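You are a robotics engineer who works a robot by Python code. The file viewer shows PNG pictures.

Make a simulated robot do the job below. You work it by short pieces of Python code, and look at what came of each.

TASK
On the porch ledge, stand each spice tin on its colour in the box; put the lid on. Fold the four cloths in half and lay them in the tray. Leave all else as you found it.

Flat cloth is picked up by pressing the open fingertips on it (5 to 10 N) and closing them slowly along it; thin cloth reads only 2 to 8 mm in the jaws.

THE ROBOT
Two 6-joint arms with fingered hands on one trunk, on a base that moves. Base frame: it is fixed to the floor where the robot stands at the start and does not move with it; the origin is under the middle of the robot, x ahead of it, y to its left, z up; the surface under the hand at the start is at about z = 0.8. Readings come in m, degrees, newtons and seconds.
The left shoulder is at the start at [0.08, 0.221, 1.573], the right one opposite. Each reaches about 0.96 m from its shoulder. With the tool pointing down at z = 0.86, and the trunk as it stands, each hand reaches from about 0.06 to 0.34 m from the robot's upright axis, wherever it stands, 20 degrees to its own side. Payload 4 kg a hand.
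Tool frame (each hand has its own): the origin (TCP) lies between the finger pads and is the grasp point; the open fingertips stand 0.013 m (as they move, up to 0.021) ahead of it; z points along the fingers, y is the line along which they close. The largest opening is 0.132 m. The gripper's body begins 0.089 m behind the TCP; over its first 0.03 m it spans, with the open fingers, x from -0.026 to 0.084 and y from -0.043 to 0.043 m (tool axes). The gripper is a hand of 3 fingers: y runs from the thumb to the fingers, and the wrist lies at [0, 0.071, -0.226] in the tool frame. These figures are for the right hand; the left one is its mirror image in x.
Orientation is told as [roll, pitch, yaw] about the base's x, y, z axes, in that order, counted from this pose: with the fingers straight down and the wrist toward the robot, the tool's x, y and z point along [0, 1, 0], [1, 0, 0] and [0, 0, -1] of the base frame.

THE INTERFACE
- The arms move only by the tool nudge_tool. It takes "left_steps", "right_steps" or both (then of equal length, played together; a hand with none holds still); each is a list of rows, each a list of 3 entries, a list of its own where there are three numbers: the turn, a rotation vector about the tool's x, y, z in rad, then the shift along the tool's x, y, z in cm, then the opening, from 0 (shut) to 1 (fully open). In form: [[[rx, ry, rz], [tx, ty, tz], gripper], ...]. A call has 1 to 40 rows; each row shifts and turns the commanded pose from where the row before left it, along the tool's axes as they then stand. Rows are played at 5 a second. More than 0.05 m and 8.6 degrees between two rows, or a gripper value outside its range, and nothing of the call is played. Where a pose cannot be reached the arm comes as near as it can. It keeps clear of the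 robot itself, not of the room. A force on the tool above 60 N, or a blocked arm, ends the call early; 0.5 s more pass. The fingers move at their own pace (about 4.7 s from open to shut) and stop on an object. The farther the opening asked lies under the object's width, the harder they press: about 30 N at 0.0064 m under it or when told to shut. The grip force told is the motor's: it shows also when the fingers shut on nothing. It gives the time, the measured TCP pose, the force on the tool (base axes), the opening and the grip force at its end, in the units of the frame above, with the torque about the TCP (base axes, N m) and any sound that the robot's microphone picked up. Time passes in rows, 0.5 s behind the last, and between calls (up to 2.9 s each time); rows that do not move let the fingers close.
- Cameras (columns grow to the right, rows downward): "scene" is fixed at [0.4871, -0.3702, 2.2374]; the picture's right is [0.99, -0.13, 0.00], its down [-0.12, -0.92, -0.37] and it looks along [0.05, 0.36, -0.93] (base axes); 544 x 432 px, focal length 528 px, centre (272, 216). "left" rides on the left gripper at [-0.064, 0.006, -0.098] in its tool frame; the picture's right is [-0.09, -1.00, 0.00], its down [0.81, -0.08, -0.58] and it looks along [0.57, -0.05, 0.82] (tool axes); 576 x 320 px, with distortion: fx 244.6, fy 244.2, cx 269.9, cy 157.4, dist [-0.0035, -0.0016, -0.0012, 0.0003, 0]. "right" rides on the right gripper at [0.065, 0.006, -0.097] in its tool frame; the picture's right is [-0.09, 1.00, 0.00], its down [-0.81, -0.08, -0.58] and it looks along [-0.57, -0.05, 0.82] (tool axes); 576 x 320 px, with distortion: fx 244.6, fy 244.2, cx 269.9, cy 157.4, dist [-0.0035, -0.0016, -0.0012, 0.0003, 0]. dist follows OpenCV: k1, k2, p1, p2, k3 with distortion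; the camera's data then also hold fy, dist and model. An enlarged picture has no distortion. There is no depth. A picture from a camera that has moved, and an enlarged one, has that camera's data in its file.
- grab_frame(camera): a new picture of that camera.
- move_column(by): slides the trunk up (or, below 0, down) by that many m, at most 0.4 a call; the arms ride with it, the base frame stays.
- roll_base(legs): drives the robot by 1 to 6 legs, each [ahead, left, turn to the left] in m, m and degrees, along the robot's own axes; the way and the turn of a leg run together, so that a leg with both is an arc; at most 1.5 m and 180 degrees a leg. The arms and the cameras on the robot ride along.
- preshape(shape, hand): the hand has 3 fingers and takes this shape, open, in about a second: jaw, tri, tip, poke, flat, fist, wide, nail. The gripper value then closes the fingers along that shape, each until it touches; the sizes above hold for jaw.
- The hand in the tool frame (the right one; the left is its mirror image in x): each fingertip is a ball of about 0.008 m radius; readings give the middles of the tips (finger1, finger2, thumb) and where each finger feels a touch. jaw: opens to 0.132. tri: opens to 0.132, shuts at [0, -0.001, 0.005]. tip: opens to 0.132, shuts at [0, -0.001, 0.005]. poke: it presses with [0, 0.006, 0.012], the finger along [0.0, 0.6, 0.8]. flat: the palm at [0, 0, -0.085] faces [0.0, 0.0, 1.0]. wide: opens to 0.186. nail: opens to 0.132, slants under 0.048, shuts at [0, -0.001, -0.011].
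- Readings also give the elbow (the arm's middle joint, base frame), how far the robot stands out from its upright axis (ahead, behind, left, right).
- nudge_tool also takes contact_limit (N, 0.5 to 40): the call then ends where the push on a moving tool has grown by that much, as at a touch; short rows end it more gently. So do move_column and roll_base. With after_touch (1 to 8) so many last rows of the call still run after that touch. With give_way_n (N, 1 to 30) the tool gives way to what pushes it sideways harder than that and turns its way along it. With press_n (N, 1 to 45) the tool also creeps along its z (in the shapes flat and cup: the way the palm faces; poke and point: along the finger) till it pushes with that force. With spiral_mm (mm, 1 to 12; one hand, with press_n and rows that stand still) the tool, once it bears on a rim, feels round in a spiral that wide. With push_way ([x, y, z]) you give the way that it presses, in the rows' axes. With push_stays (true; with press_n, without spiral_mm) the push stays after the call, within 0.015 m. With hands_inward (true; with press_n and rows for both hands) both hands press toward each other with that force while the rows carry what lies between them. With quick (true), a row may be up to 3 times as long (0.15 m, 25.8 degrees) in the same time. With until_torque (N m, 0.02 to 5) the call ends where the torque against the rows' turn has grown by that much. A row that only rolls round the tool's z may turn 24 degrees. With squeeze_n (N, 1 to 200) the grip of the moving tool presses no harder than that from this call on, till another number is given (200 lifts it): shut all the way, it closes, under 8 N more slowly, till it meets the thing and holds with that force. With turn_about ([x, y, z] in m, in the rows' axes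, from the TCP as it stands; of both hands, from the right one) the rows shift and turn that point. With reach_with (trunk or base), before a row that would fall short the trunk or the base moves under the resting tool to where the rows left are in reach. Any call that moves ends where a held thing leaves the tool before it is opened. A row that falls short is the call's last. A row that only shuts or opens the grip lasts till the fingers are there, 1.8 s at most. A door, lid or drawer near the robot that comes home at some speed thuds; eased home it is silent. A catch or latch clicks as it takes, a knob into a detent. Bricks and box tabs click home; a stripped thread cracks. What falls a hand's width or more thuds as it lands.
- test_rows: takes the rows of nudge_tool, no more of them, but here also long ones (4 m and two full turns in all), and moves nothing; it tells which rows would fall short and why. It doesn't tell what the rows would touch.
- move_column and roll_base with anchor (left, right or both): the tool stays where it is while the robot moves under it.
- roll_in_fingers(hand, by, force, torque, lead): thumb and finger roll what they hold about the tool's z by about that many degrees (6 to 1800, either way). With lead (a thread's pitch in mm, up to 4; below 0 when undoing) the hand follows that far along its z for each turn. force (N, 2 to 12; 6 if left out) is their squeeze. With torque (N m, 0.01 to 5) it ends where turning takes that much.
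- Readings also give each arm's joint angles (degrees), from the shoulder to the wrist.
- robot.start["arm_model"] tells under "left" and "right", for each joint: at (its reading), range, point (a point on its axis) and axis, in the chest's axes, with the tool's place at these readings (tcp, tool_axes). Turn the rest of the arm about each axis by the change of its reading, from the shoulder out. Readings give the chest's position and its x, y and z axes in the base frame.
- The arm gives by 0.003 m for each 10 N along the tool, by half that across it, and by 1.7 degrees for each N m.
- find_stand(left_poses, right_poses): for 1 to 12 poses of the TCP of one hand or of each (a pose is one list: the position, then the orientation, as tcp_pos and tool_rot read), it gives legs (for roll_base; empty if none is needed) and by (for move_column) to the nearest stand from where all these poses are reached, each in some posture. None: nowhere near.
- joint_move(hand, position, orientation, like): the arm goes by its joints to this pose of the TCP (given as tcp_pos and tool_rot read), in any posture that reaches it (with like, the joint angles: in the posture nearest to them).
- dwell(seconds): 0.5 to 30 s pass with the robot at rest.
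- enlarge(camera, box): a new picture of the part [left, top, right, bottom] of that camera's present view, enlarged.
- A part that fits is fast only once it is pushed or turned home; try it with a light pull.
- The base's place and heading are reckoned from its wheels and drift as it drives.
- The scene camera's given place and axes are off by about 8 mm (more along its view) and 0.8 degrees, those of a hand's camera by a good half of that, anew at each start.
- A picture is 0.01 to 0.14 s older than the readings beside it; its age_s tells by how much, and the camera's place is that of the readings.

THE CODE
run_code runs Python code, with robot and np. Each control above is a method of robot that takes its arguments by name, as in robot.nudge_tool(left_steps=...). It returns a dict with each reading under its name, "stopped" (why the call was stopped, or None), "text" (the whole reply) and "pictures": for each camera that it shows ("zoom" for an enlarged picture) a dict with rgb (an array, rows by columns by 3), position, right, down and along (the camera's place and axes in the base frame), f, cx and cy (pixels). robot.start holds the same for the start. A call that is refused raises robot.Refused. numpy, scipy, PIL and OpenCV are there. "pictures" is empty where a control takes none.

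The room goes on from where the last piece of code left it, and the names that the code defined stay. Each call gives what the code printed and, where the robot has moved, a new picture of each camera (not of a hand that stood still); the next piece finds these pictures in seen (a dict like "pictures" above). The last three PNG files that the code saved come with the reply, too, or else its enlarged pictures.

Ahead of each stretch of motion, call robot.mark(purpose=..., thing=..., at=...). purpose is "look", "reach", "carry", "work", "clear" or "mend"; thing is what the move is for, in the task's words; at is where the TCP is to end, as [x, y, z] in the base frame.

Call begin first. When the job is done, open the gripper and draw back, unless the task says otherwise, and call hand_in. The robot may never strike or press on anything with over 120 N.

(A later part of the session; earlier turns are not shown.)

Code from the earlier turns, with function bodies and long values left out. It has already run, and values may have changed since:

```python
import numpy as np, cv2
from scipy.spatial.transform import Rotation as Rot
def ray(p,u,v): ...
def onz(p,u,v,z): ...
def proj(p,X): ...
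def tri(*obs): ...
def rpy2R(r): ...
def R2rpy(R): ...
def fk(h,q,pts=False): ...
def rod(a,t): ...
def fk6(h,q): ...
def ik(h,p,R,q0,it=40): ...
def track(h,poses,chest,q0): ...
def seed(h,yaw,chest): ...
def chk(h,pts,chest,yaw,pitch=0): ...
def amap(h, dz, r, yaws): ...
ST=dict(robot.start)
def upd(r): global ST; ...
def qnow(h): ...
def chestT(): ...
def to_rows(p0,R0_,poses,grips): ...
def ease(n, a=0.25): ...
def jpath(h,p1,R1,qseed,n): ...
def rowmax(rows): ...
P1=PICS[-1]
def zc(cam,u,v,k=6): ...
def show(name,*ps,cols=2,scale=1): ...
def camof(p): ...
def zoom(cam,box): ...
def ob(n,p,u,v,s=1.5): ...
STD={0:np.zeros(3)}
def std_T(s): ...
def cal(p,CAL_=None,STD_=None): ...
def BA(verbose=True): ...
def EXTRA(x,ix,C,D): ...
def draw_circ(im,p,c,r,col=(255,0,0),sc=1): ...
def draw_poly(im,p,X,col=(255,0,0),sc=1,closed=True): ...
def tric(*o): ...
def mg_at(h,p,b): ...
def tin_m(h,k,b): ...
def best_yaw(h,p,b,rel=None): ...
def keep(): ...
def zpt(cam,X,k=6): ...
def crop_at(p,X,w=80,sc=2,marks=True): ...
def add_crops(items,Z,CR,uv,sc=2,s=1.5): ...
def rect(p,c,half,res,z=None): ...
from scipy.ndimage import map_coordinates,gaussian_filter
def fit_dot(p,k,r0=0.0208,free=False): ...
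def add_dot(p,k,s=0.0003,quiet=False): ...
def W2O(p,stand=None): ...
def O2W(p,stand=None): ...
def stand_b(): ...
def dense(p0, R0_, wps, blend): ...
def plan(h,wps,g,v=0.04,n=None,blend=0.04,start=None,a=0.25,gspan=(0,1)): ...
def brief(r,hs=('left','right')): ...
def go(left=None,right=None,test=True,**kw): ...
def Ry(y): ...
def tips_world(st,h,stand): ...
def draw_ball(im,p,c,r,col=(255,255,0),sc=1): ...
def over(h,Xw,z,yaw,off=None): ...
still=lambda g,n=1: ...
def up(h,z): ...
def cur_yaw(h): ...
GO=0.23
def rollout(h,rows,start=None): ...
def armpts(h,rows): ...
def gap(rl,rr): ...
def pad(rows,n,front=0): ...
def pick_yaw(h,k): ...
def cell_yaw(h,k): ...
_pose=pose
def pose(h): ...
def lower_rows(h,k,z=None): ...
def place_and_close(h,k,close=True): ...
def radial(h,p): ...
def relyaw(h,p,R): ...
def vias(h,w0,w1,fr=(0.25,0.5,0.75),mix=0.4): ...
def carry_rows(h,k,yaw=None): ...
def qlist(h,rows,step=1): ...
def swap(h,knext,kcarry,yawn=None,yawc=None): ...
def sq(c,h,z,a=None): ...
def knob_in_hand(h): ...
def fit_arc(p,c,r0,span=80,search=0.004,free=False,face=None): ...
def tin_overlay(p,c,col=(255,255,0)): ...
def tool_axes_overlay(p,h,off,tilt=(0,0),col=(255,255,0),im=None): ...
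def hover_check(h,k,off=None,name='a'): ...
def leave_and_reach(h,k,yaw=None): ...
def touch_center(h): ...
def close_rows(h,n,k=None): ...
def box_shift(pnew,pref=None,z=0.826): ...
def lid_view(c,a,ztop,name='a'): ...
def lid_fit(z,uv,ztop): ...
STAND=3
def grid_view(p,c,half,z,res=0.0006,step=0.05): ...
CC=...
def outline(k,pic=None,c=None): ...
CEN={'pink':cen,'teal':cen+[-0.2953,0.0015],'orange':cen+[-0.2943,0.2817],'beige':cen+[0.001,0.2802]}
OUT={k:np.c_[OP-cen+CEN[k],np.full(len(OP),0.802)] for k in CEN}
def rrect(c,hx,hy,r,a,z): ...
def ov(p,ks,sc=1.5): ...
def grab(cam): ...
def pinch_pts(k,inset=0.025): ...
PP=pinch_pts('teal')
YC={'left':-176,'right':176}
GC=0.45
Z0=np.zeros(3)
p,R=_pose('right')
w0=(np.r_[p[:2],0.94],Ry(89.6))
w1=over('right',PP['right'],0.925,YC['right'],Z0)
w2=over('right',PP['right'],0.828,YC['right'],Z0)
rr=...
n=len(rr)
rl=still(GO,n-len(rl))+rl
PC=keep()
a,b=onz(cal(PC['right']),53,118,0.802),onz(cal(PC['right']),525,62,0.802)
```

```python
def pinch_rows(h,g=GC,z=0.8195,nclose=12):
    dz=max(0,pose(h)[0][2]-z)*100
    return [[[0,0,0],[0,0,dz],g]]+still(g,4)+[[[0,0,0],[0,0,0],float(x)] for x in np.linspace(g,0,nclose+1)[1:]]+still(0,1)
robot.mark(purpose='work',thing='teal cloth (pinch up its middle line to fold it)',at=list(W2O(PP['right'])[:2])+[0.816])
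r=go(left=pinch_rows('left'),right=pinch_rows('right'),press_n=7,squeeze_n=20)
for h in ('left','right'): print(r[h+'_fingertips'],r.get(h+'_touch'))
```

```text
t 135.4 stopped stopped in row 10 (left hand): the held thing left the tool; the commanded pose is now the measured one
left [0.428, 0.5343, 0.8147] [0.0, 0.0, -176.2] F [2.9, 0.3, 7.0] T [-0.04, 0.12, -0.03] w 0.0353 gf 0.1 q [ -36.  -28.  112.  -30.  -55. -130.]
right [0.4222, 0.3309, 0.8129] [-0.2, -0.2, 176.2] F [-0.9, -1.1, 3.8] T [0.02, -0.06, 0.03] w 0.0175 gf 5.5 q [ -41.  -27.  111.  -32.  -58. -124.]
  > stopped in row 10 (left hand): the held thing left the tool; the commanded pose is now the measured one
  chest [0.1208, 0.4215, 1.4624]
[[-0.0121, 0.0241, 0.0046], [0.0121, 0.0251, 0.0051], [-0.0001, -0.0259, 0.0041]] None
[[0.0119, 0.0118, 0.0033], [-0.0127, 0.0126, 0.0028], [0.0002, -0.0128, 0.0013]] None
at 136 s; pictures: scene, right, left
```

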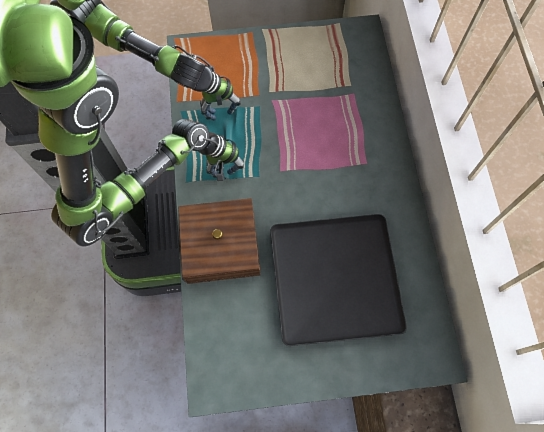

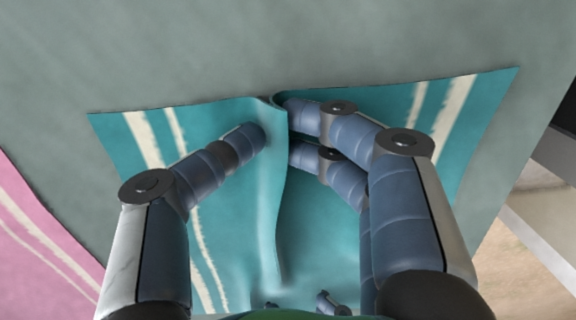

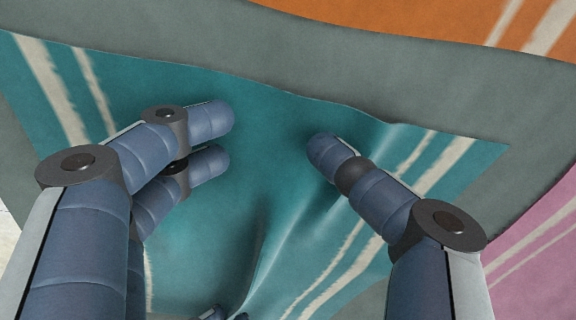

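```python
PC2=keep()
zt=zoom('scene',[170,85,290,190])
show('a',grid_view(zt,CC['teal'],0.17,0.802),zt)
show('b',zc('left',290,140,2),zc('right',270,130,2.5),cols=1,scale=1.5)
show('c',grid_view(PC['left'],np.array([0.42,0.48]),0.15,0.802),grid_view(PC2['left'],np.array([0.42,0.48]),0.15,0.802),grid_view(PC['right'],np.array([0.42,0.40]),0.15,0.802),grid_view(PC2['right'],np.array([0.42,0.40]),0.15,0.802))
```

```text
at 136 s; pictures: a.png, b.png, c.png
```

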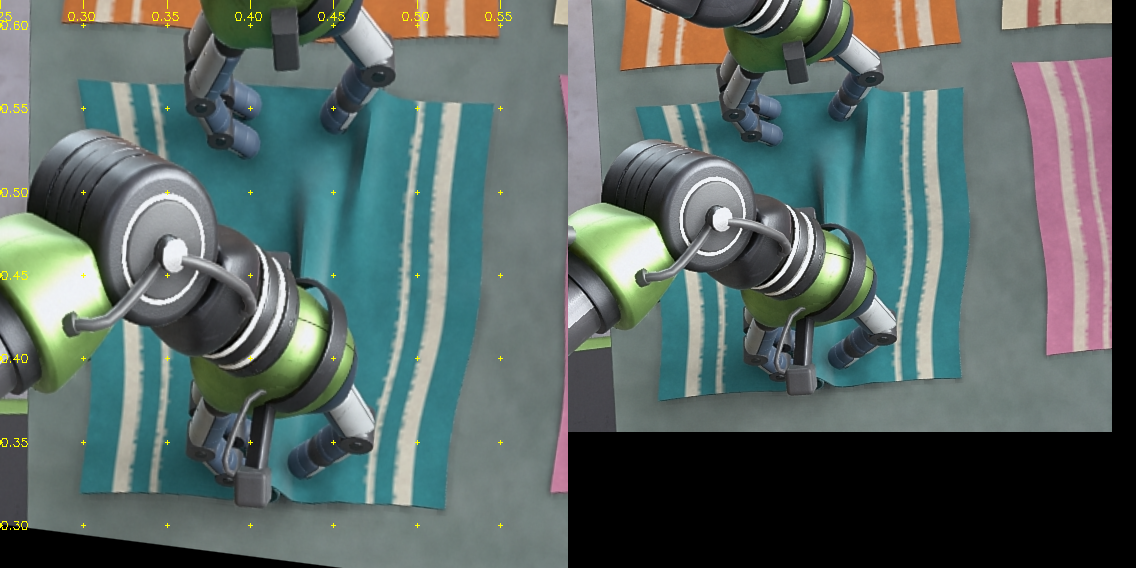

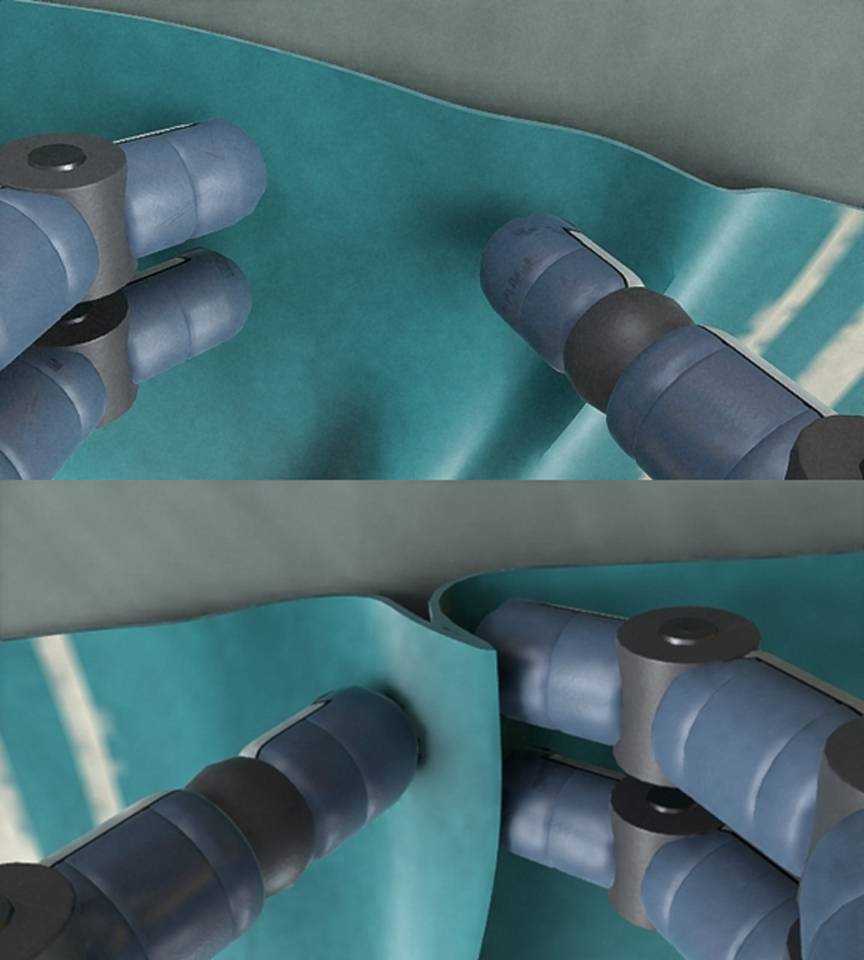

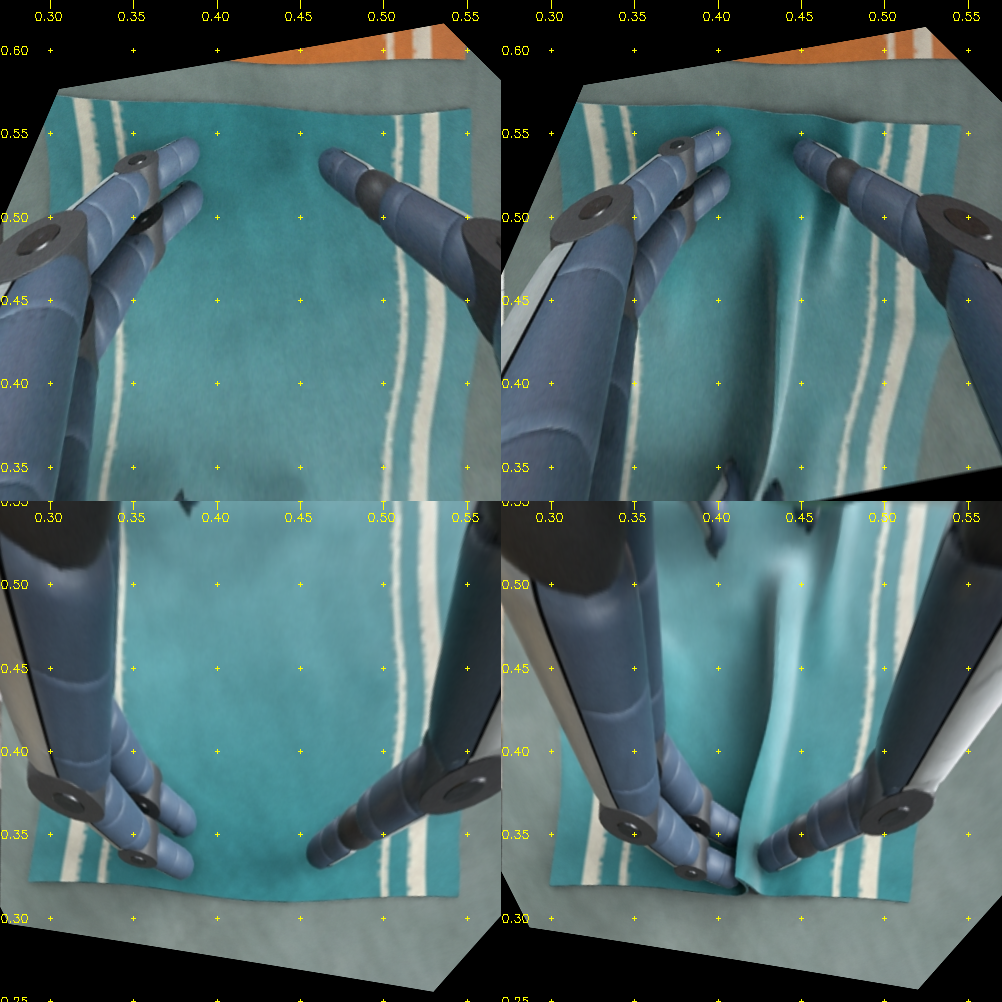

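```python
rl=still(0.27,2)+[[[0,0,0],[0,0,0],float(x)] for x in np.linspace(0.27,0,6)[1:]]+still(0,1)
r=go(left=rl,right=still(0,len(rl)),press_n=8,squeeze_n=20)
for h in ('left','right'): print(r[h+'_fingertips'],r.get(h+'_touch'))
```

```text
t 138.9 stopped None
left [0.4258, 0.5347, 0.8127] [0.0, -0.1, -176.2] F [-2.3, 1.2, 7.8] T [-0.03, 0.02, 0.0] w 0.0122 gf 19.9 q [ -36.  -28.  112.  -30.  -55. -129.]
right [0.4209, 0.3311, 0.8126] [-0.2, -0.3, 176.2] F [-3.0, -1.0, 8.1] T [0.03, 0.07, 0.03] w 0.0103 gf 20.5 q [ -41.  -27.  111.  -32.  -58. -124.]
  chest [0.119, 0.4218, 1.4624]
[[-0.0133, 0.008, 0.0016], [0.0124, 0.0094, 0.004], [0.0005, -0.0075, 0.0006]] None
[[0.0118, 0.0084, 0.0027], [-0.0128, 0.0077, 0.003], [0.0004, -0.006, -0.0006]] None
at 139 s; pictures: scene, right, left
```

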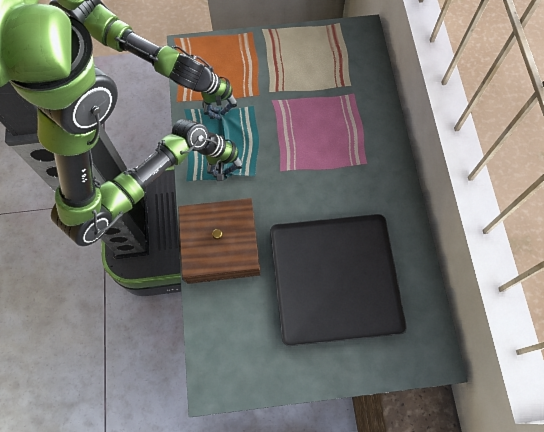

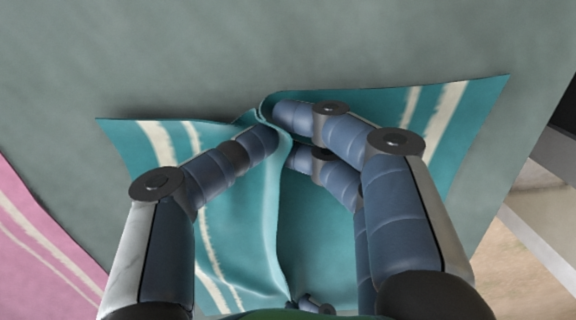

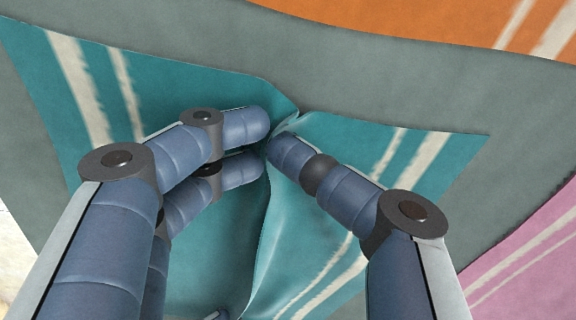

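```python
PC3=keep()
zt=zoom('scene',[170,85,290,190])
show('a',grid_view(zt,CC['teal'],0.17,0.802))
show('b',zc('left',275,130,3),zc('right',270,130,3),cols=1,scale=1.5)
```

```text
at 139 s; pictures: a.png, b.png
```

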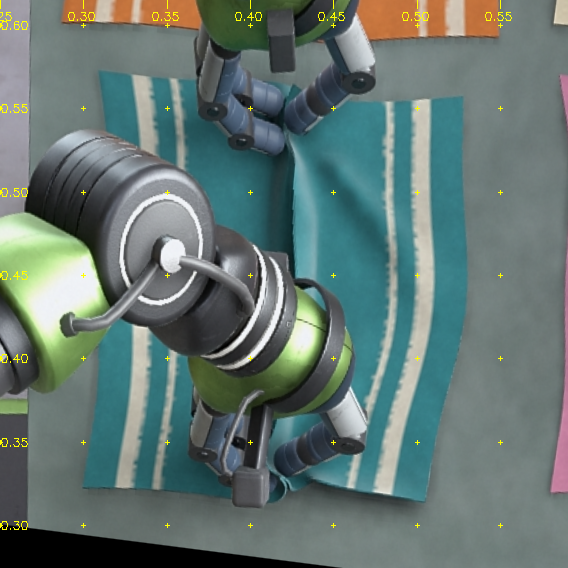

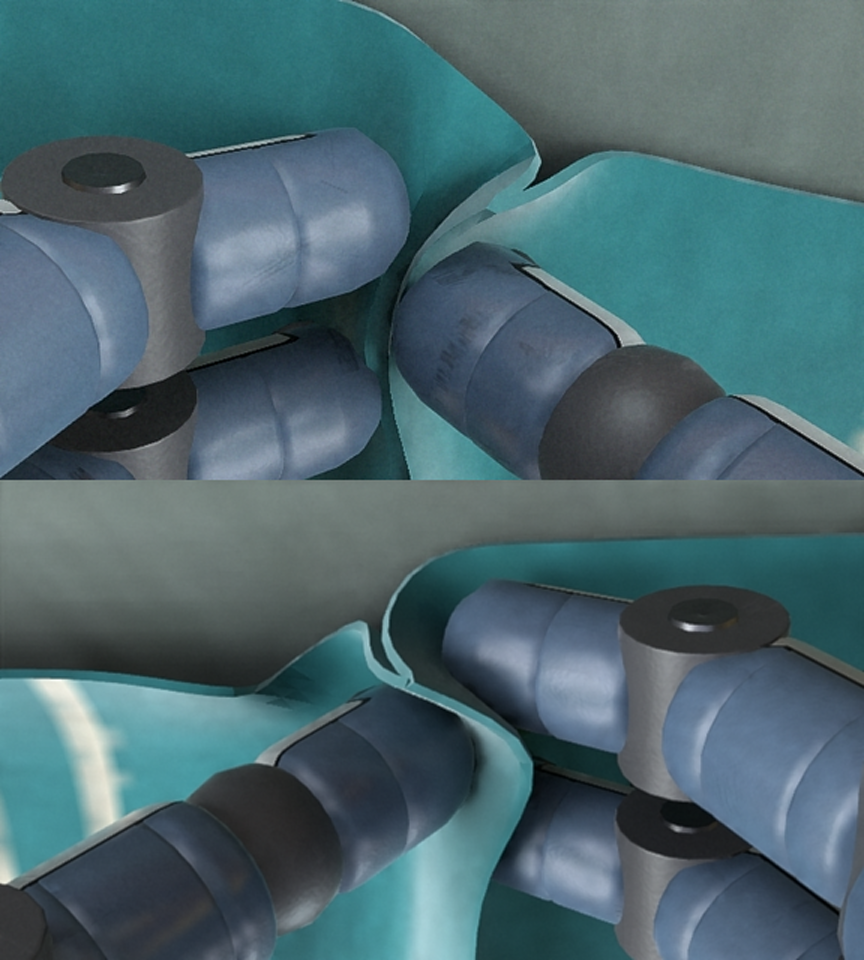

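```python
def both(wfun,g,n=None,v=0.035,blend=0.04,**kw):
    out={}
    for h in ('left','right'):
        out[h]=plan(h,wfun(h),g,n=n,v=v,blend=blend,**kw); n=len(out[h])
    return out
def lift_rows(xto,zt=0.975):
    def wf(h):
        p,R=pose(h); return [(np.r_[p[:2],0.945],Ry(YC[h])),(np.array([p[0]+0.06,p[1],zt]),Ry(YC[h])),(np.array([xto,p[1],zt]),Ry(YC[h]))] if xto>p[0]+0.1 else [(np.r_[p[:2],zt-0.02],Ry(YC[h])),(np.array([xto,p[1],zt]),Ry(YC[h]))]
    return both(wf,0,v=0.03,blend=0.03)
a=lift_rows(0.70); print(len(a['left']),gap(a['left'],a['right']))
robot.mark(purpose='work',thing='teal cloth (lift by its middle line, folding it in half)',at=[0.70,0.331,0.975])
r=go(**a)
for h in ('left','right'): print(r[h+'_fingertips'],r.get(h+'_touch'))
```

```text
19 (np.float64(0.194), 16, np.float64(9.7), np.float64(12.5))
t 143.9 stopped None
left [0.702, 0.5352, 0.9709] [0.0, -0.2, -176.2] F [-0.4, -1.0, -0.2] T [-0.01, -0.06, 0.0] w 0.0106 gf 19.8 q [ -15.   12.  101.  -12.  -74. -162.]
right [0.7011, 0.3302, 0.9719] [0.3, 0.0, 176.2] F [-0.5, 0.6, -0.4] T [0.01, -0.08, 0.01] w 0.0095 gf 20.4 q [ -17.   12.  100.  -14.  -75. -160.]
  chest [0.1242, 0.4218, 1.4623]
[[-0.0122, 0.008, 0.0024], [0.0124, 0.0094, 0.004], [-0.0001, -0.0066, 0.0013]] None
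[[0.0116, 0.0075, 0.0035], [-0.0128, 0.0077, 0.003], [0.0004, -0.006, -0.0006]] None
at 144 s; pictures: scene, right, left
```

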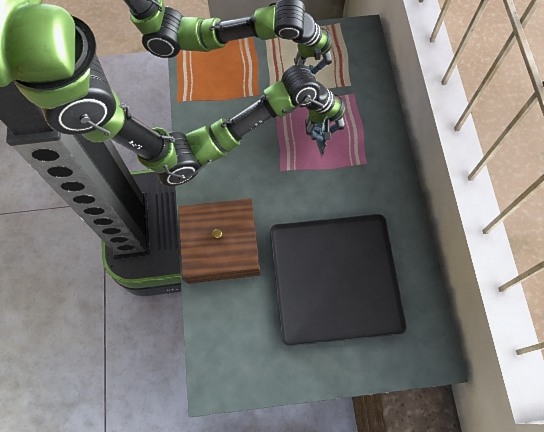

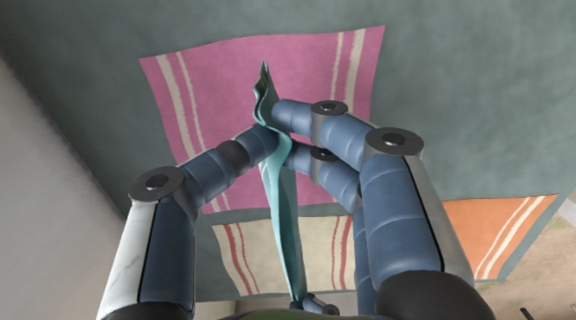

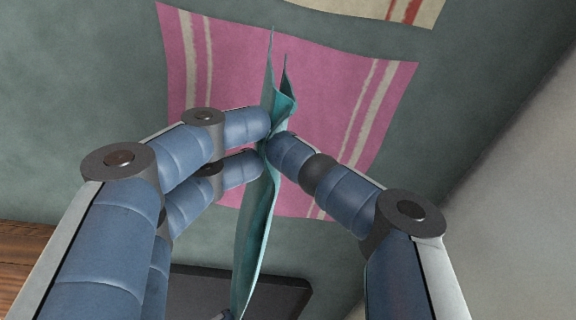

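```python
PH=keep()
def roll_to(dx,dy):
    global STAND
    a=np.radians(ST['robot x, y, heading'][2]); leg=[dx*np.cos(a)+dy*np.sin(a),-dx*np.sin(a)+dy*np.cos(a),-np.degrees(a+STD[STAND][2])]
    r=upd(robot.roll_base(legs=[[float(x) for x in leg]])); brief(r); print(r['robot x, y, heading'])
    STD[STAND+1]=STD[STAND].copy(); STAND+=1; return r
def mid(): return O2W((_pose('left')[0]+_pose('right')[0])/2)
TY=-0.027
robot.mark(purpose='carry',thing='folded teal cloth',at=[0.715,-0.13,0.83])
r=roll_to(0.05,TY-mid()[1])
```

```text
t 147.4 stopped None
left [0.7523, 0.0639, 0.9709] [-0.1, -0.2, -176.8] F [-0.3, -0.4, -0.3] T [-0.13, -0.04, -0.01] w 0.0106 gf 19.9 q [ -15.   12.  101.  -12.  -74. -162.]
right [0.7491, -0.1412, 0.9718] [0.2, 0.0, 175.5] F [-0.6, 1.2, -0.2] T [-0.07, -0.06, 0.0] w 0.0095 gf 20.2 q [ -17.   12.  100.  -14.  -75. -160.]
  chest [0.1733, -0.0436, 1.4623]
[0.1685, -0.0414, -0.3]
at 148 s; pictures: scene, right, left
```

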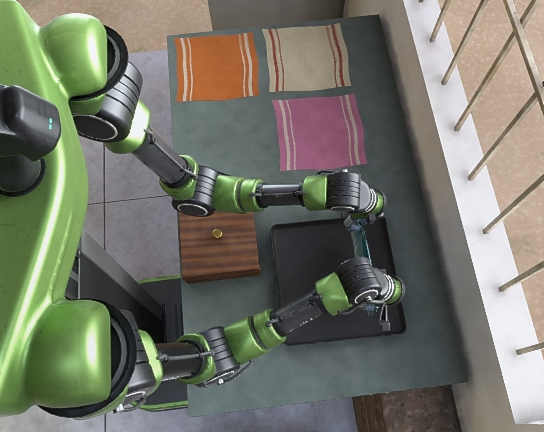

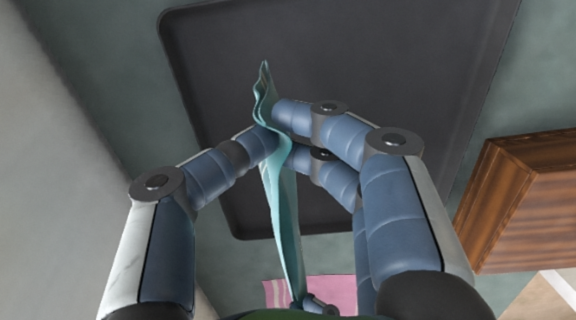

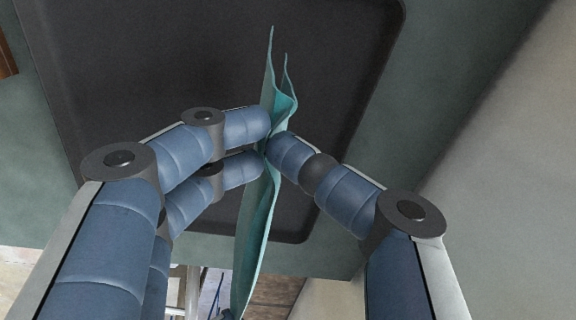

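```python
def localize(pics,ks,rng=0.016):
    Gs=[]
    for p in pics:
        lab=cv2.GaussianBlur(cv2.cvtColor(p['rgb'],cv2.COLOR_RGB2LAB).astype(np.float32),(0,0),1.0)
        g=np.sqrt(sum((cv2.Sobel(lab[...,i],cv2.CV_32F,1,0)**2+cv2.Sobel(lab[...,i],cv2.CV_32F,0,1)**2)*w for i,w in enumerate((0.5,2,2))))
        Gs.append(np.minimum(g,45))
    X=np.concatenate([OUT[k] for k in ks]); sel=[]
    for p in pics:
        cp=cal(p); d=(X-cp['position']); m=(d@cp['along']>0.06); Y=X[m]; dd=d[m]; m2=np.hypot(dd@cp['right'],dd@cp['down'])/(dd@cp['along'])<1.5; Y=Y[m2]; uv=proj(cp,Y)
        sel.append(Y[(uv[:,0]>3)&(uv[:,0]<572)&(uv[:,1]>3)&(uv[:,1]<305)])
    def sc(s):
        D=dict(STD); D[STAND]=s; t=0
        for p,G,Y in zip(pics,Gs,sel):
            uv=proj(cal(p,None,D),Y); t+=map_coordinates(G,[uv[:,1],uv[:,0]],order=1).sum()
        return t
    s0=STD[STAND].copy(); best=max(((sc(s0+[a,b,c]),a,b,c) for a in np.arange(-rng,rng+1e-6,0.002) for b in np.arange(-rng,rng+1e-6,0.002) for c in (-0.012,-0.006,0,0.006,0.012)))
    from scipy.optimize import minimize
    x0=s0+best[1:]; o=minimize(lambda s:-sc(s),x0,method='Nelder-Mead',options=dict(initial_simplex=np.vstack([x0,x0+np.diag([.001,.001,.003])]),xatol=1e-4))
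    print('stand',(s0*1000).round(1),'->',(o.x*1000).round(1)); STD[STAND]=o.x
PH2=keep(); localize([PH2['left'],PH2['right']],['tray','pink'])
show('a',ov(PH2['left'],['tray','pink']),ov(PH2['right'],['tray','pink']),cols=1)
def Rt(yaw,tilt): return Rot.from_euler('y',-tilt,degrees=True).as_matrix()@Ry(yaw)
def lay_wps(h,xh,zf,tilt=25,L=0.112):
    # xh: where the hem is to lie (world x); zf: height of what it lies on
    s=1 if h=='left' else -1; half=HALF
    def P(x,z): 
        a=np.radians(-1.0); c=np.array([x,TY-(x-0.69)*0.02]); return W2O([c[0]-np.sin(a)*s*half,c[1]+np.cos(a)*s*half,z])
    return [(P(xh+0.018,zf+0.150),Rt(YC[h],0)),(P(xh-0.022,zf+0.108),Rt(YC[h],6)),(P(xh-L,zf+0.026),Rt(YC[h],tilt))]
HALF=np.linalg.norm((_pose('left')[0]-_pose('right')[0])[:2])/2
a=both(lambda h:lay_wps(h,0.826,0.805),0,v=0.02,blend=0.02)
print(HALF,len(a['left']),gap(a['left'],a['right'])); print(robot.test_rows(left_steps=a['left'],right_steps=a['right'])['text'])
qlist('left',a['left'],3)
```

```text
stand [-2.4  4.3  0.9] -> [-3.1  3.8  8.7]
0.10256248095673193 19 (np.float64(0.195), 0, np.float64(9.4), np.float64(11.6))
every row is in reach
left fingertips at the last pose, as now bent (base frame): [[0.711, 0.082, 0.825], [0.712, 0.058, 0.825], [0.724, 0.071, 0.833]]
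right fingertips at the last pose, as now bent (base frame): [[0.707, -0.146, 0.825], [0.708, -0.122, 0.826], [0.719, -0.135, 0.834]]
0 [0.756 0.064 0.97 ] [  -0.   -0. -177.] [ -14.   13.   99.  -12.  -74. -162.] 9.5 0.0001
3 [0.791 0.065 0.964] [  -0.   -0. -176.] [ -13.   17.   91.  -12.  -70. -163.] 9.4 0.0
6 [0.839 0.066 0.954] [  -0.   -0. -176.] [ -12.   24.   79.  -11.  -65. -162.] 9.7 0.0
9 [0.814 0.067 0.919] [   0.    5. -176.] [ -13.   16.   84.  -14.  -57. -159.] 12.7 0.0
12 [0.774 0.069 0.881] [   1.   13. -176.] [ -15.    6.   89.  -21.  -45. -152.] 20.0 0.0
15 [0.736 0.07  0.847] [   2.   21. -176.] [ -18.   -3.   90.  -36.  -33. -137.] 35.4 0.0
18 [0.719 0.07  0.831] [   2.   25. -176.] [ -19.   -7.   90.  -48.  -28. -124.] 48.0 0.0
at 148 s; pictures: scene, a.png
```

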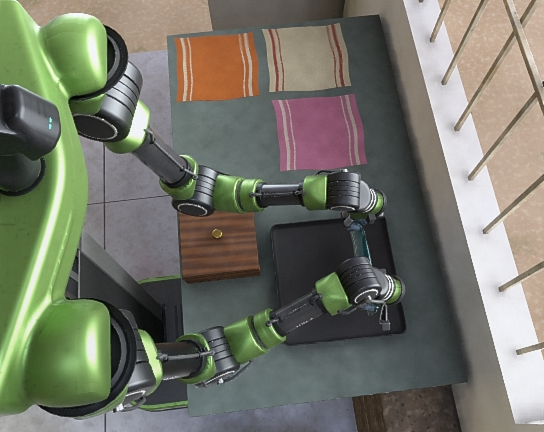

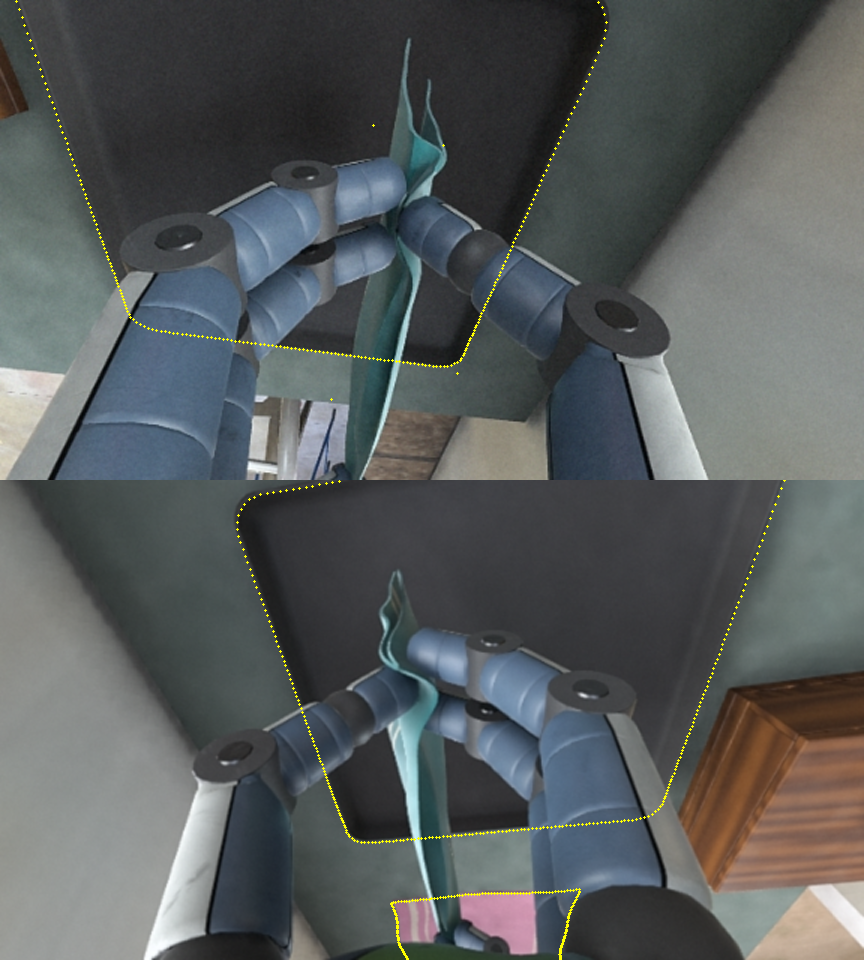

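```python
r=go(**a)
```

```text
t 152.0 stopped None
left [0.7182, 0.0703, 0.831] [1.8, 24.7, -175.5] F [-0.6, -0.2, 0.1] T [-0.1, -0.12, -0.02] w 0.0106 gf 19.9 q [ -20.   -7.   90.  -48.  -29. -124.]
right [0.7131, -0.1342, 0.8309] [-2.1, 24.9, 175.4] F [0.4, -0.1, -1.5] T [0.1, -0.07, 0.05] w 0.0095 gf 19.6 q [ -24.   -6.   89.  -52.  -31. -119.]
  chest [0.1717, -0.0424, 1.4623]
at 152 s; pictures: scene, right, left
```

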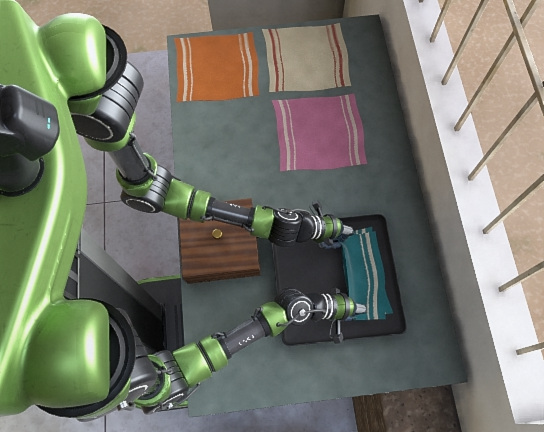

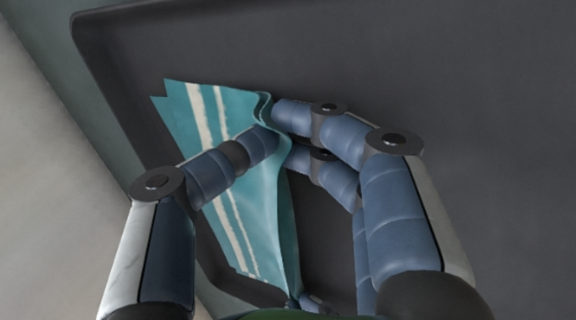

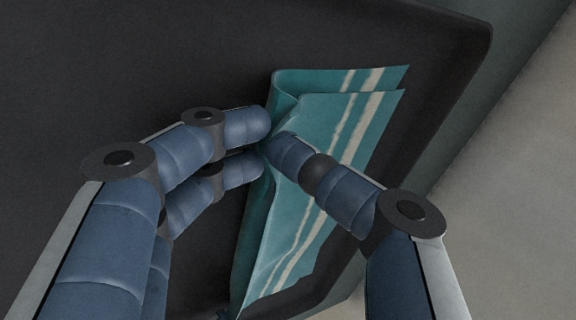

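```python
PH3=keep()
def release_rows(xto=None,zto=0.90,g=0.3):
    def wf(h):
        p,R=pose(h); x=p[0]-0.04 if xto is None else xto
        return [(p+[-0.028,0,0.008],R),(np.array([p[0]-0.04,p[1],p[2]+0.035]),Rt(YC[h],18)),(np.array([x,p[1],zto]),Rt(YC[h],0))]
    a=both(wf,(g,GC),v=0.02,blend=0.02,gspan=(0.6,1))
    return {h:still(g,1)+a[h] for h in a}
GC=0.55
a=release_rows(); print(len(a['left']),rowmax(a['left']))
robot.mark(purpose='clear',thing='folded teal cloth',at=[0.673,-0.134,0.90])
r=go(**a)
zt=zoom('scene',[255,205,425,355]); show('a',grid_view(zt,np.array([0.69,-0.02]),0.2,0.808,res=0.0005))
```

```text
12 (np.float64(1.4745975944054681), np.float64(3.4185791591921344))
t 155.6 stopped None
left [0.6775, 0.0712, 0.8997] [0.2, 0.3, -176.2] F [-0.4, 0.1, -0.3] T [-0.04, -0.06, 0.0] w 0.0726 gf 0.1 q [ -17.   -2.  104.  -15.  -65. -157.]
right [0.6728, -0.134, 0.9004] [0.1, 0.1, 176.1] F [-0.3, 0.0, -0.8] T [-0.01, -0.06, -0.01] w 0.0722 gf 0.0 q [ -22.   -0.  103.  -17.  -66. -154.]
  chest [0.1721, -0.0424, 1.4623]
at 156 s; pictures: scene, right, left, a.png
```

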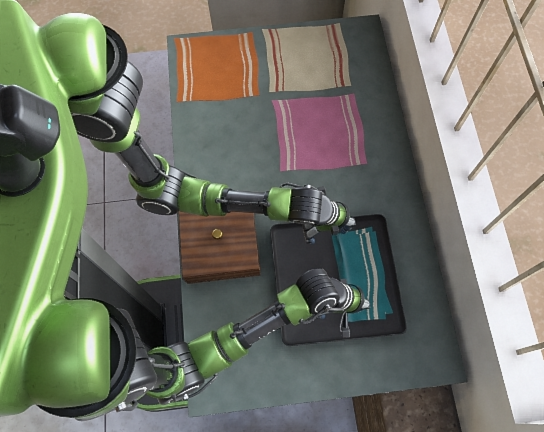

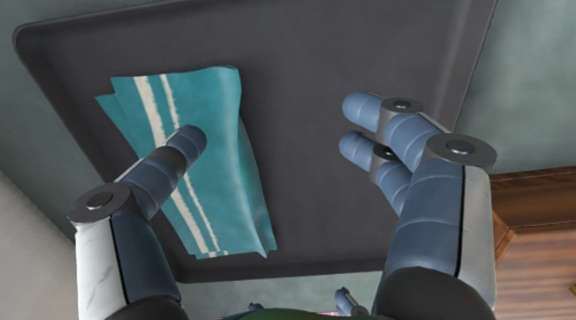

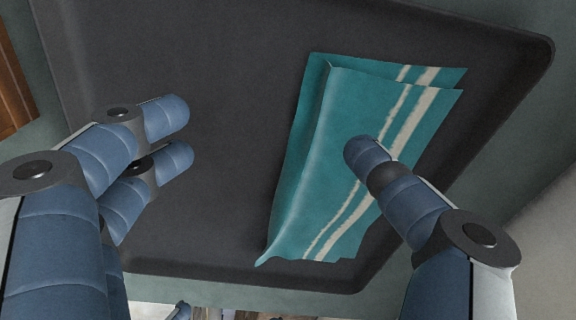

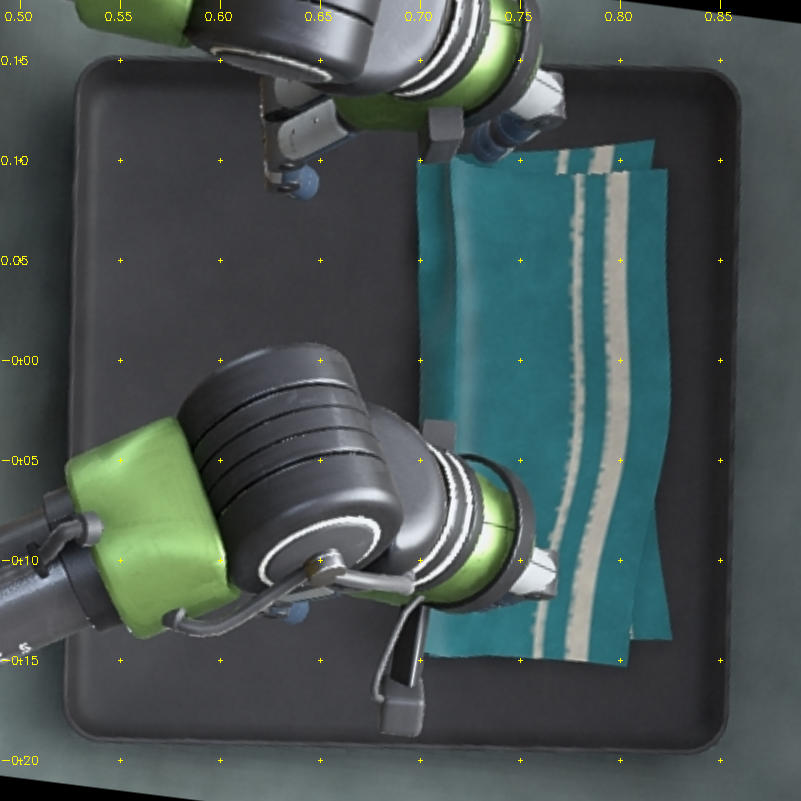

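```python
PH4=keep()
def pinch_pts(k,inset=0.025,bias=-0.002):
    O=OUT[k][:,:2]; c=CEN[k]; d=O-c
    cor={(sx,sy):O[np.argmax(sx*d[:,0]+sy*d[:,1])] for sx in (1,-1) for sy in (1,-1)}
    mt=(cor[1,1]+cor[-1,1])/2; mb=(cor[1,-1]+cor[-1,-1])/2
    top=O[(abs(O[:,0]-c[0])<0.02)&(O[:,1]>c[1])][:,1].mean(); bot=O[(abs(O[:,0]-c[0])<0.02)&(O[:,1]<c[1])][:,1].mean()
    f=lambda y: mb[0]+(mt[0]-mb[0])*(y-mb[1])/(mt[1]-mb[1])
    return {h:np.array([f(y)+0.002+bias,y,0.802]) for h,y in (('left',top-inset),('right',bot+inset))}
PP=pinch_pts('pink'); print(PP)
robot.mark(purpose='reach',thing='pink cloth',at=list(W2O(PP['right'])[:2])+[0.814])
r=roll_to(0.0,(PP['left'][1]+PP['right'][1])/2-mid()[1]-0.003)
```

```text
{'left': array([0.7169, 0.5392, 0.802 ]), 'right': array([0.7124, 0.3332, 0.802 ])}
t 158.5 stopped None
left [0.68, 0.516, 0.8999] [0.1, 0.3, -176.4] F [-0.3, 0.0, -0.3] T [-0.04, -0.05, 0.01] w 0.0726 gf 0.0 q [ -17.   -2.  104.  -15.  -65. -157.]
right [0.6745, 0.3111, 0.9] [0.1, 0.1, 175.9] F [0.1, 0.0, 0.0] T [-0.04, 0.03, -0.02] w 0.0722 gf 0.0 q [ -22.   -0.  103.  -17.  -66. -153.]
  chest [0.1742, 0.4031, 1.4623]
[0.1675, 0.4083, -0.4]
at 159 s; pictures: scene, right, left
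```

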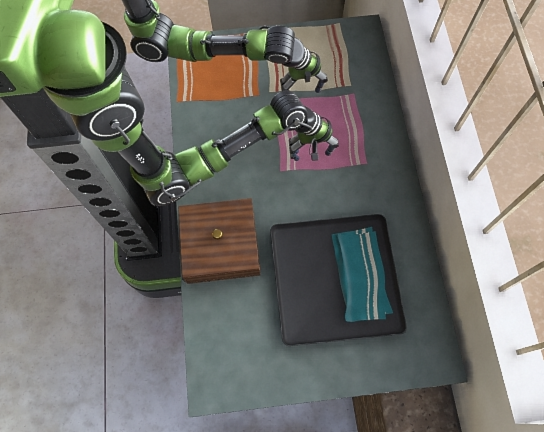

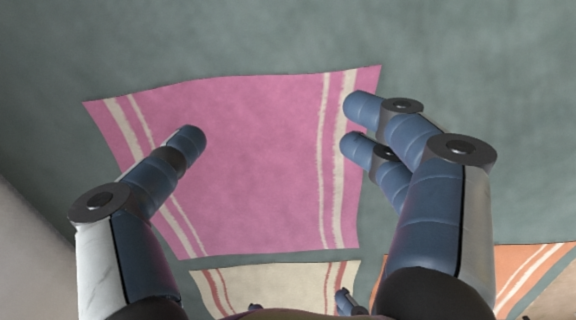

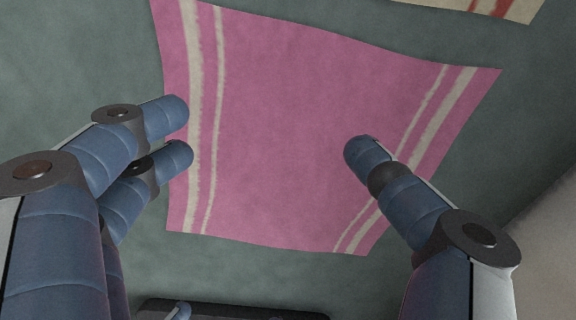

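```python
Pk=keep(); localize([Pk['left'],Pk['right']],['tray','pink','beige','orange'])
show('a',ov(Pk['left'],['tray','pink','beige','orange']),ov(Pk['right'],['tray','pink','beige','orange']),cols=1)
zt=zoom('scene',[255,205,425,355]); show('b',grid_view(zt,np.array([0.69,-0.02]),0.2,0.808,res=0.0005))
```

```text
stand [-3.1  3.8  8.7] -> [-2.8  5.8  5.9]
at 159 s; pictures: a.png, b.png
```

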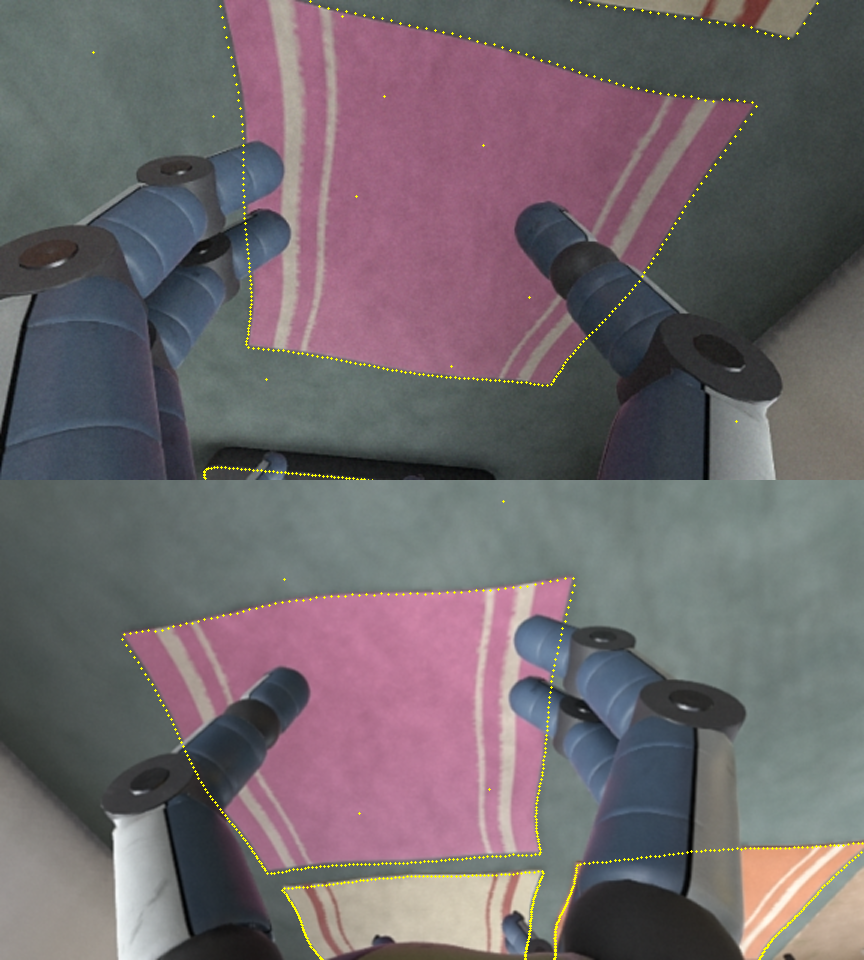

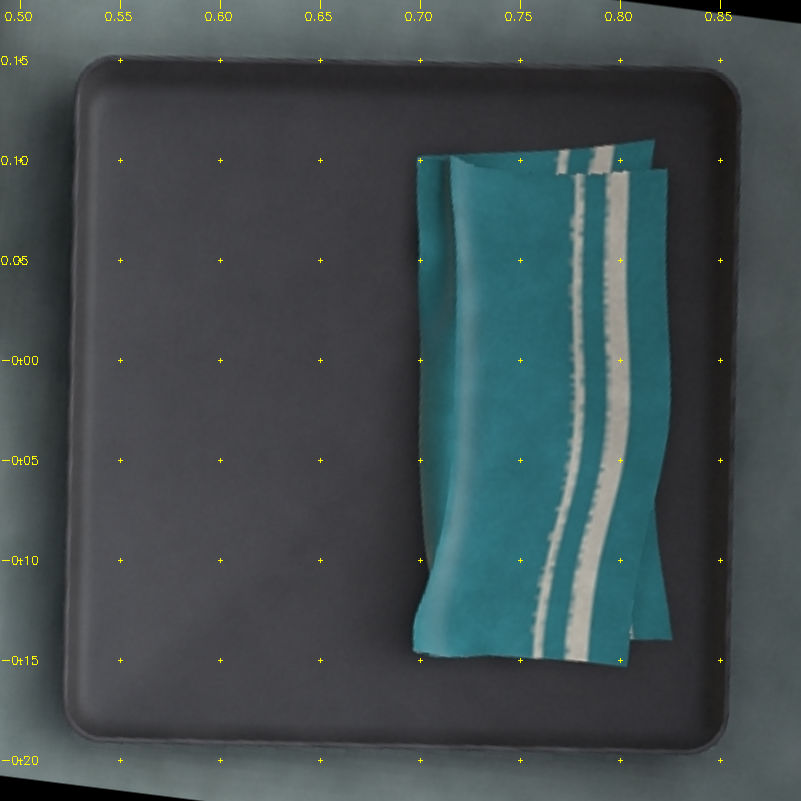

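```python
def descend(z=0.82):
    a=both(lambda h:[over(h,PP[h],0.845,YC[h],Z0),over(h,PP[h],z,YC[h],Z0)],GC,v=0.025,blend=0.02)
    return go(**a)
def pinch(press=8,nclose=16):
    a={h:pinch_rows(h,GC,0.817,nclose) for h in ('left','right')}
    r=go(**a,press_n=press,squeeze_n=20)
    for h in ('left','right'): print(r[h+'_fingertips'])
    return r
r=descend()
robot.mark(purpose='work',thing='pink cloth (pinch up its middle line to fold it)',at=list(W2O(PP['right'])[:2])+[0.813])
r=pinch()
```

```text
t 160.2 stopped None
left [0.7224, 0.535, 0.8197] [0.2, 0.1, -175.8] F [-0.6, 0.0, -0.3] T [-0.04, -0.11, -0.01] w 0.0726 gf 0.0 q [ -13.    4.   85.  -14.  -51. -157.]
right [0.7164, 0.329, 0.8199] [0.2, 0.0, 175.9] F [-0.3, -0.3, -0.1] T [0.05, -0.03, 0.02] w 0.0726 gf 0.2 q [ -22.    7.   82.  -20.  -53. -148.]
  chest [0.1746, 0.4062, 1.4623]
t 170.2 stopped None
left [0.7219, 0.5337, 0.813] [0.2, 0.3, -175.8] F [-2.6, -1.6, 7.5] T [0.03, -0.02, 0.04] w 0.0084 gf 20.1 q [ -13.    5.   83.  -15.  -50. -156.]
right [0.7157, 0.3289, 0.8129] [0.1, 0.0, 176.0] F [-5.2, -0.1, 9.4] T [-0.02, 0.06, 0.05] w 0.0118 gf 20.3 q [ -21.    7.   80.  -20.  -51. -148.]
  chest [0.1713, 0.4057, 1.4624]
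[[-0.0118, 0.0076, 0.0027], [0.0124, 0.0087, 0.0031], [0.0002, -0.0047, 0.0004]]
[[0.0119, 0.0089, 0.0032], [-0.012, 0.0095, 0.0031], [0.0002, -0.0051, -0.0016]]
at 170 s; pictures: scene, right, left
```

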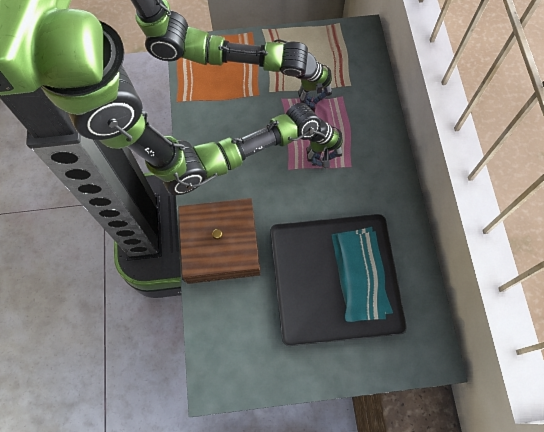

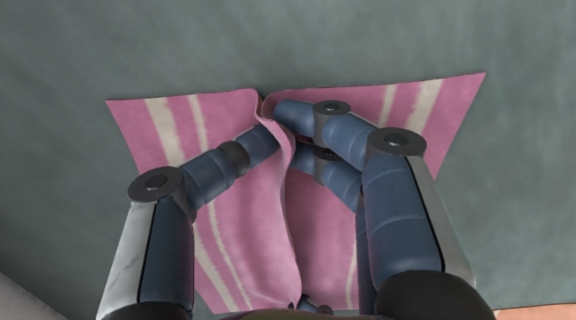

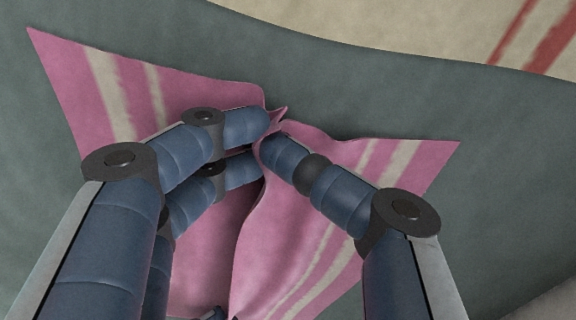

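```python
Pk=keep()
def pinch_view(k):
    c=CEN[k]; u,v=proj(cal(P1['scene']),np.r_[c,0.8]); zt=zoom('scene',[u-60,max(0,v-50),u+60,max(0,v-50)+96])
    show('a',grid_view(zt,c,0.16,0.802,res=0.0005))
    show('b',zc('left',275,130,3),zc('right',270,130,3),cols=1,scale=1.3)
    print(O2W(_pose('left')[0]),O2W(_pose('right')[0]))
pinch_view('pink')
```

```text
[0.7166 0.5402 0.813 ] [0.7116 0.3354 0.8129]
at 170 s; pictures: a.png, b.png
```

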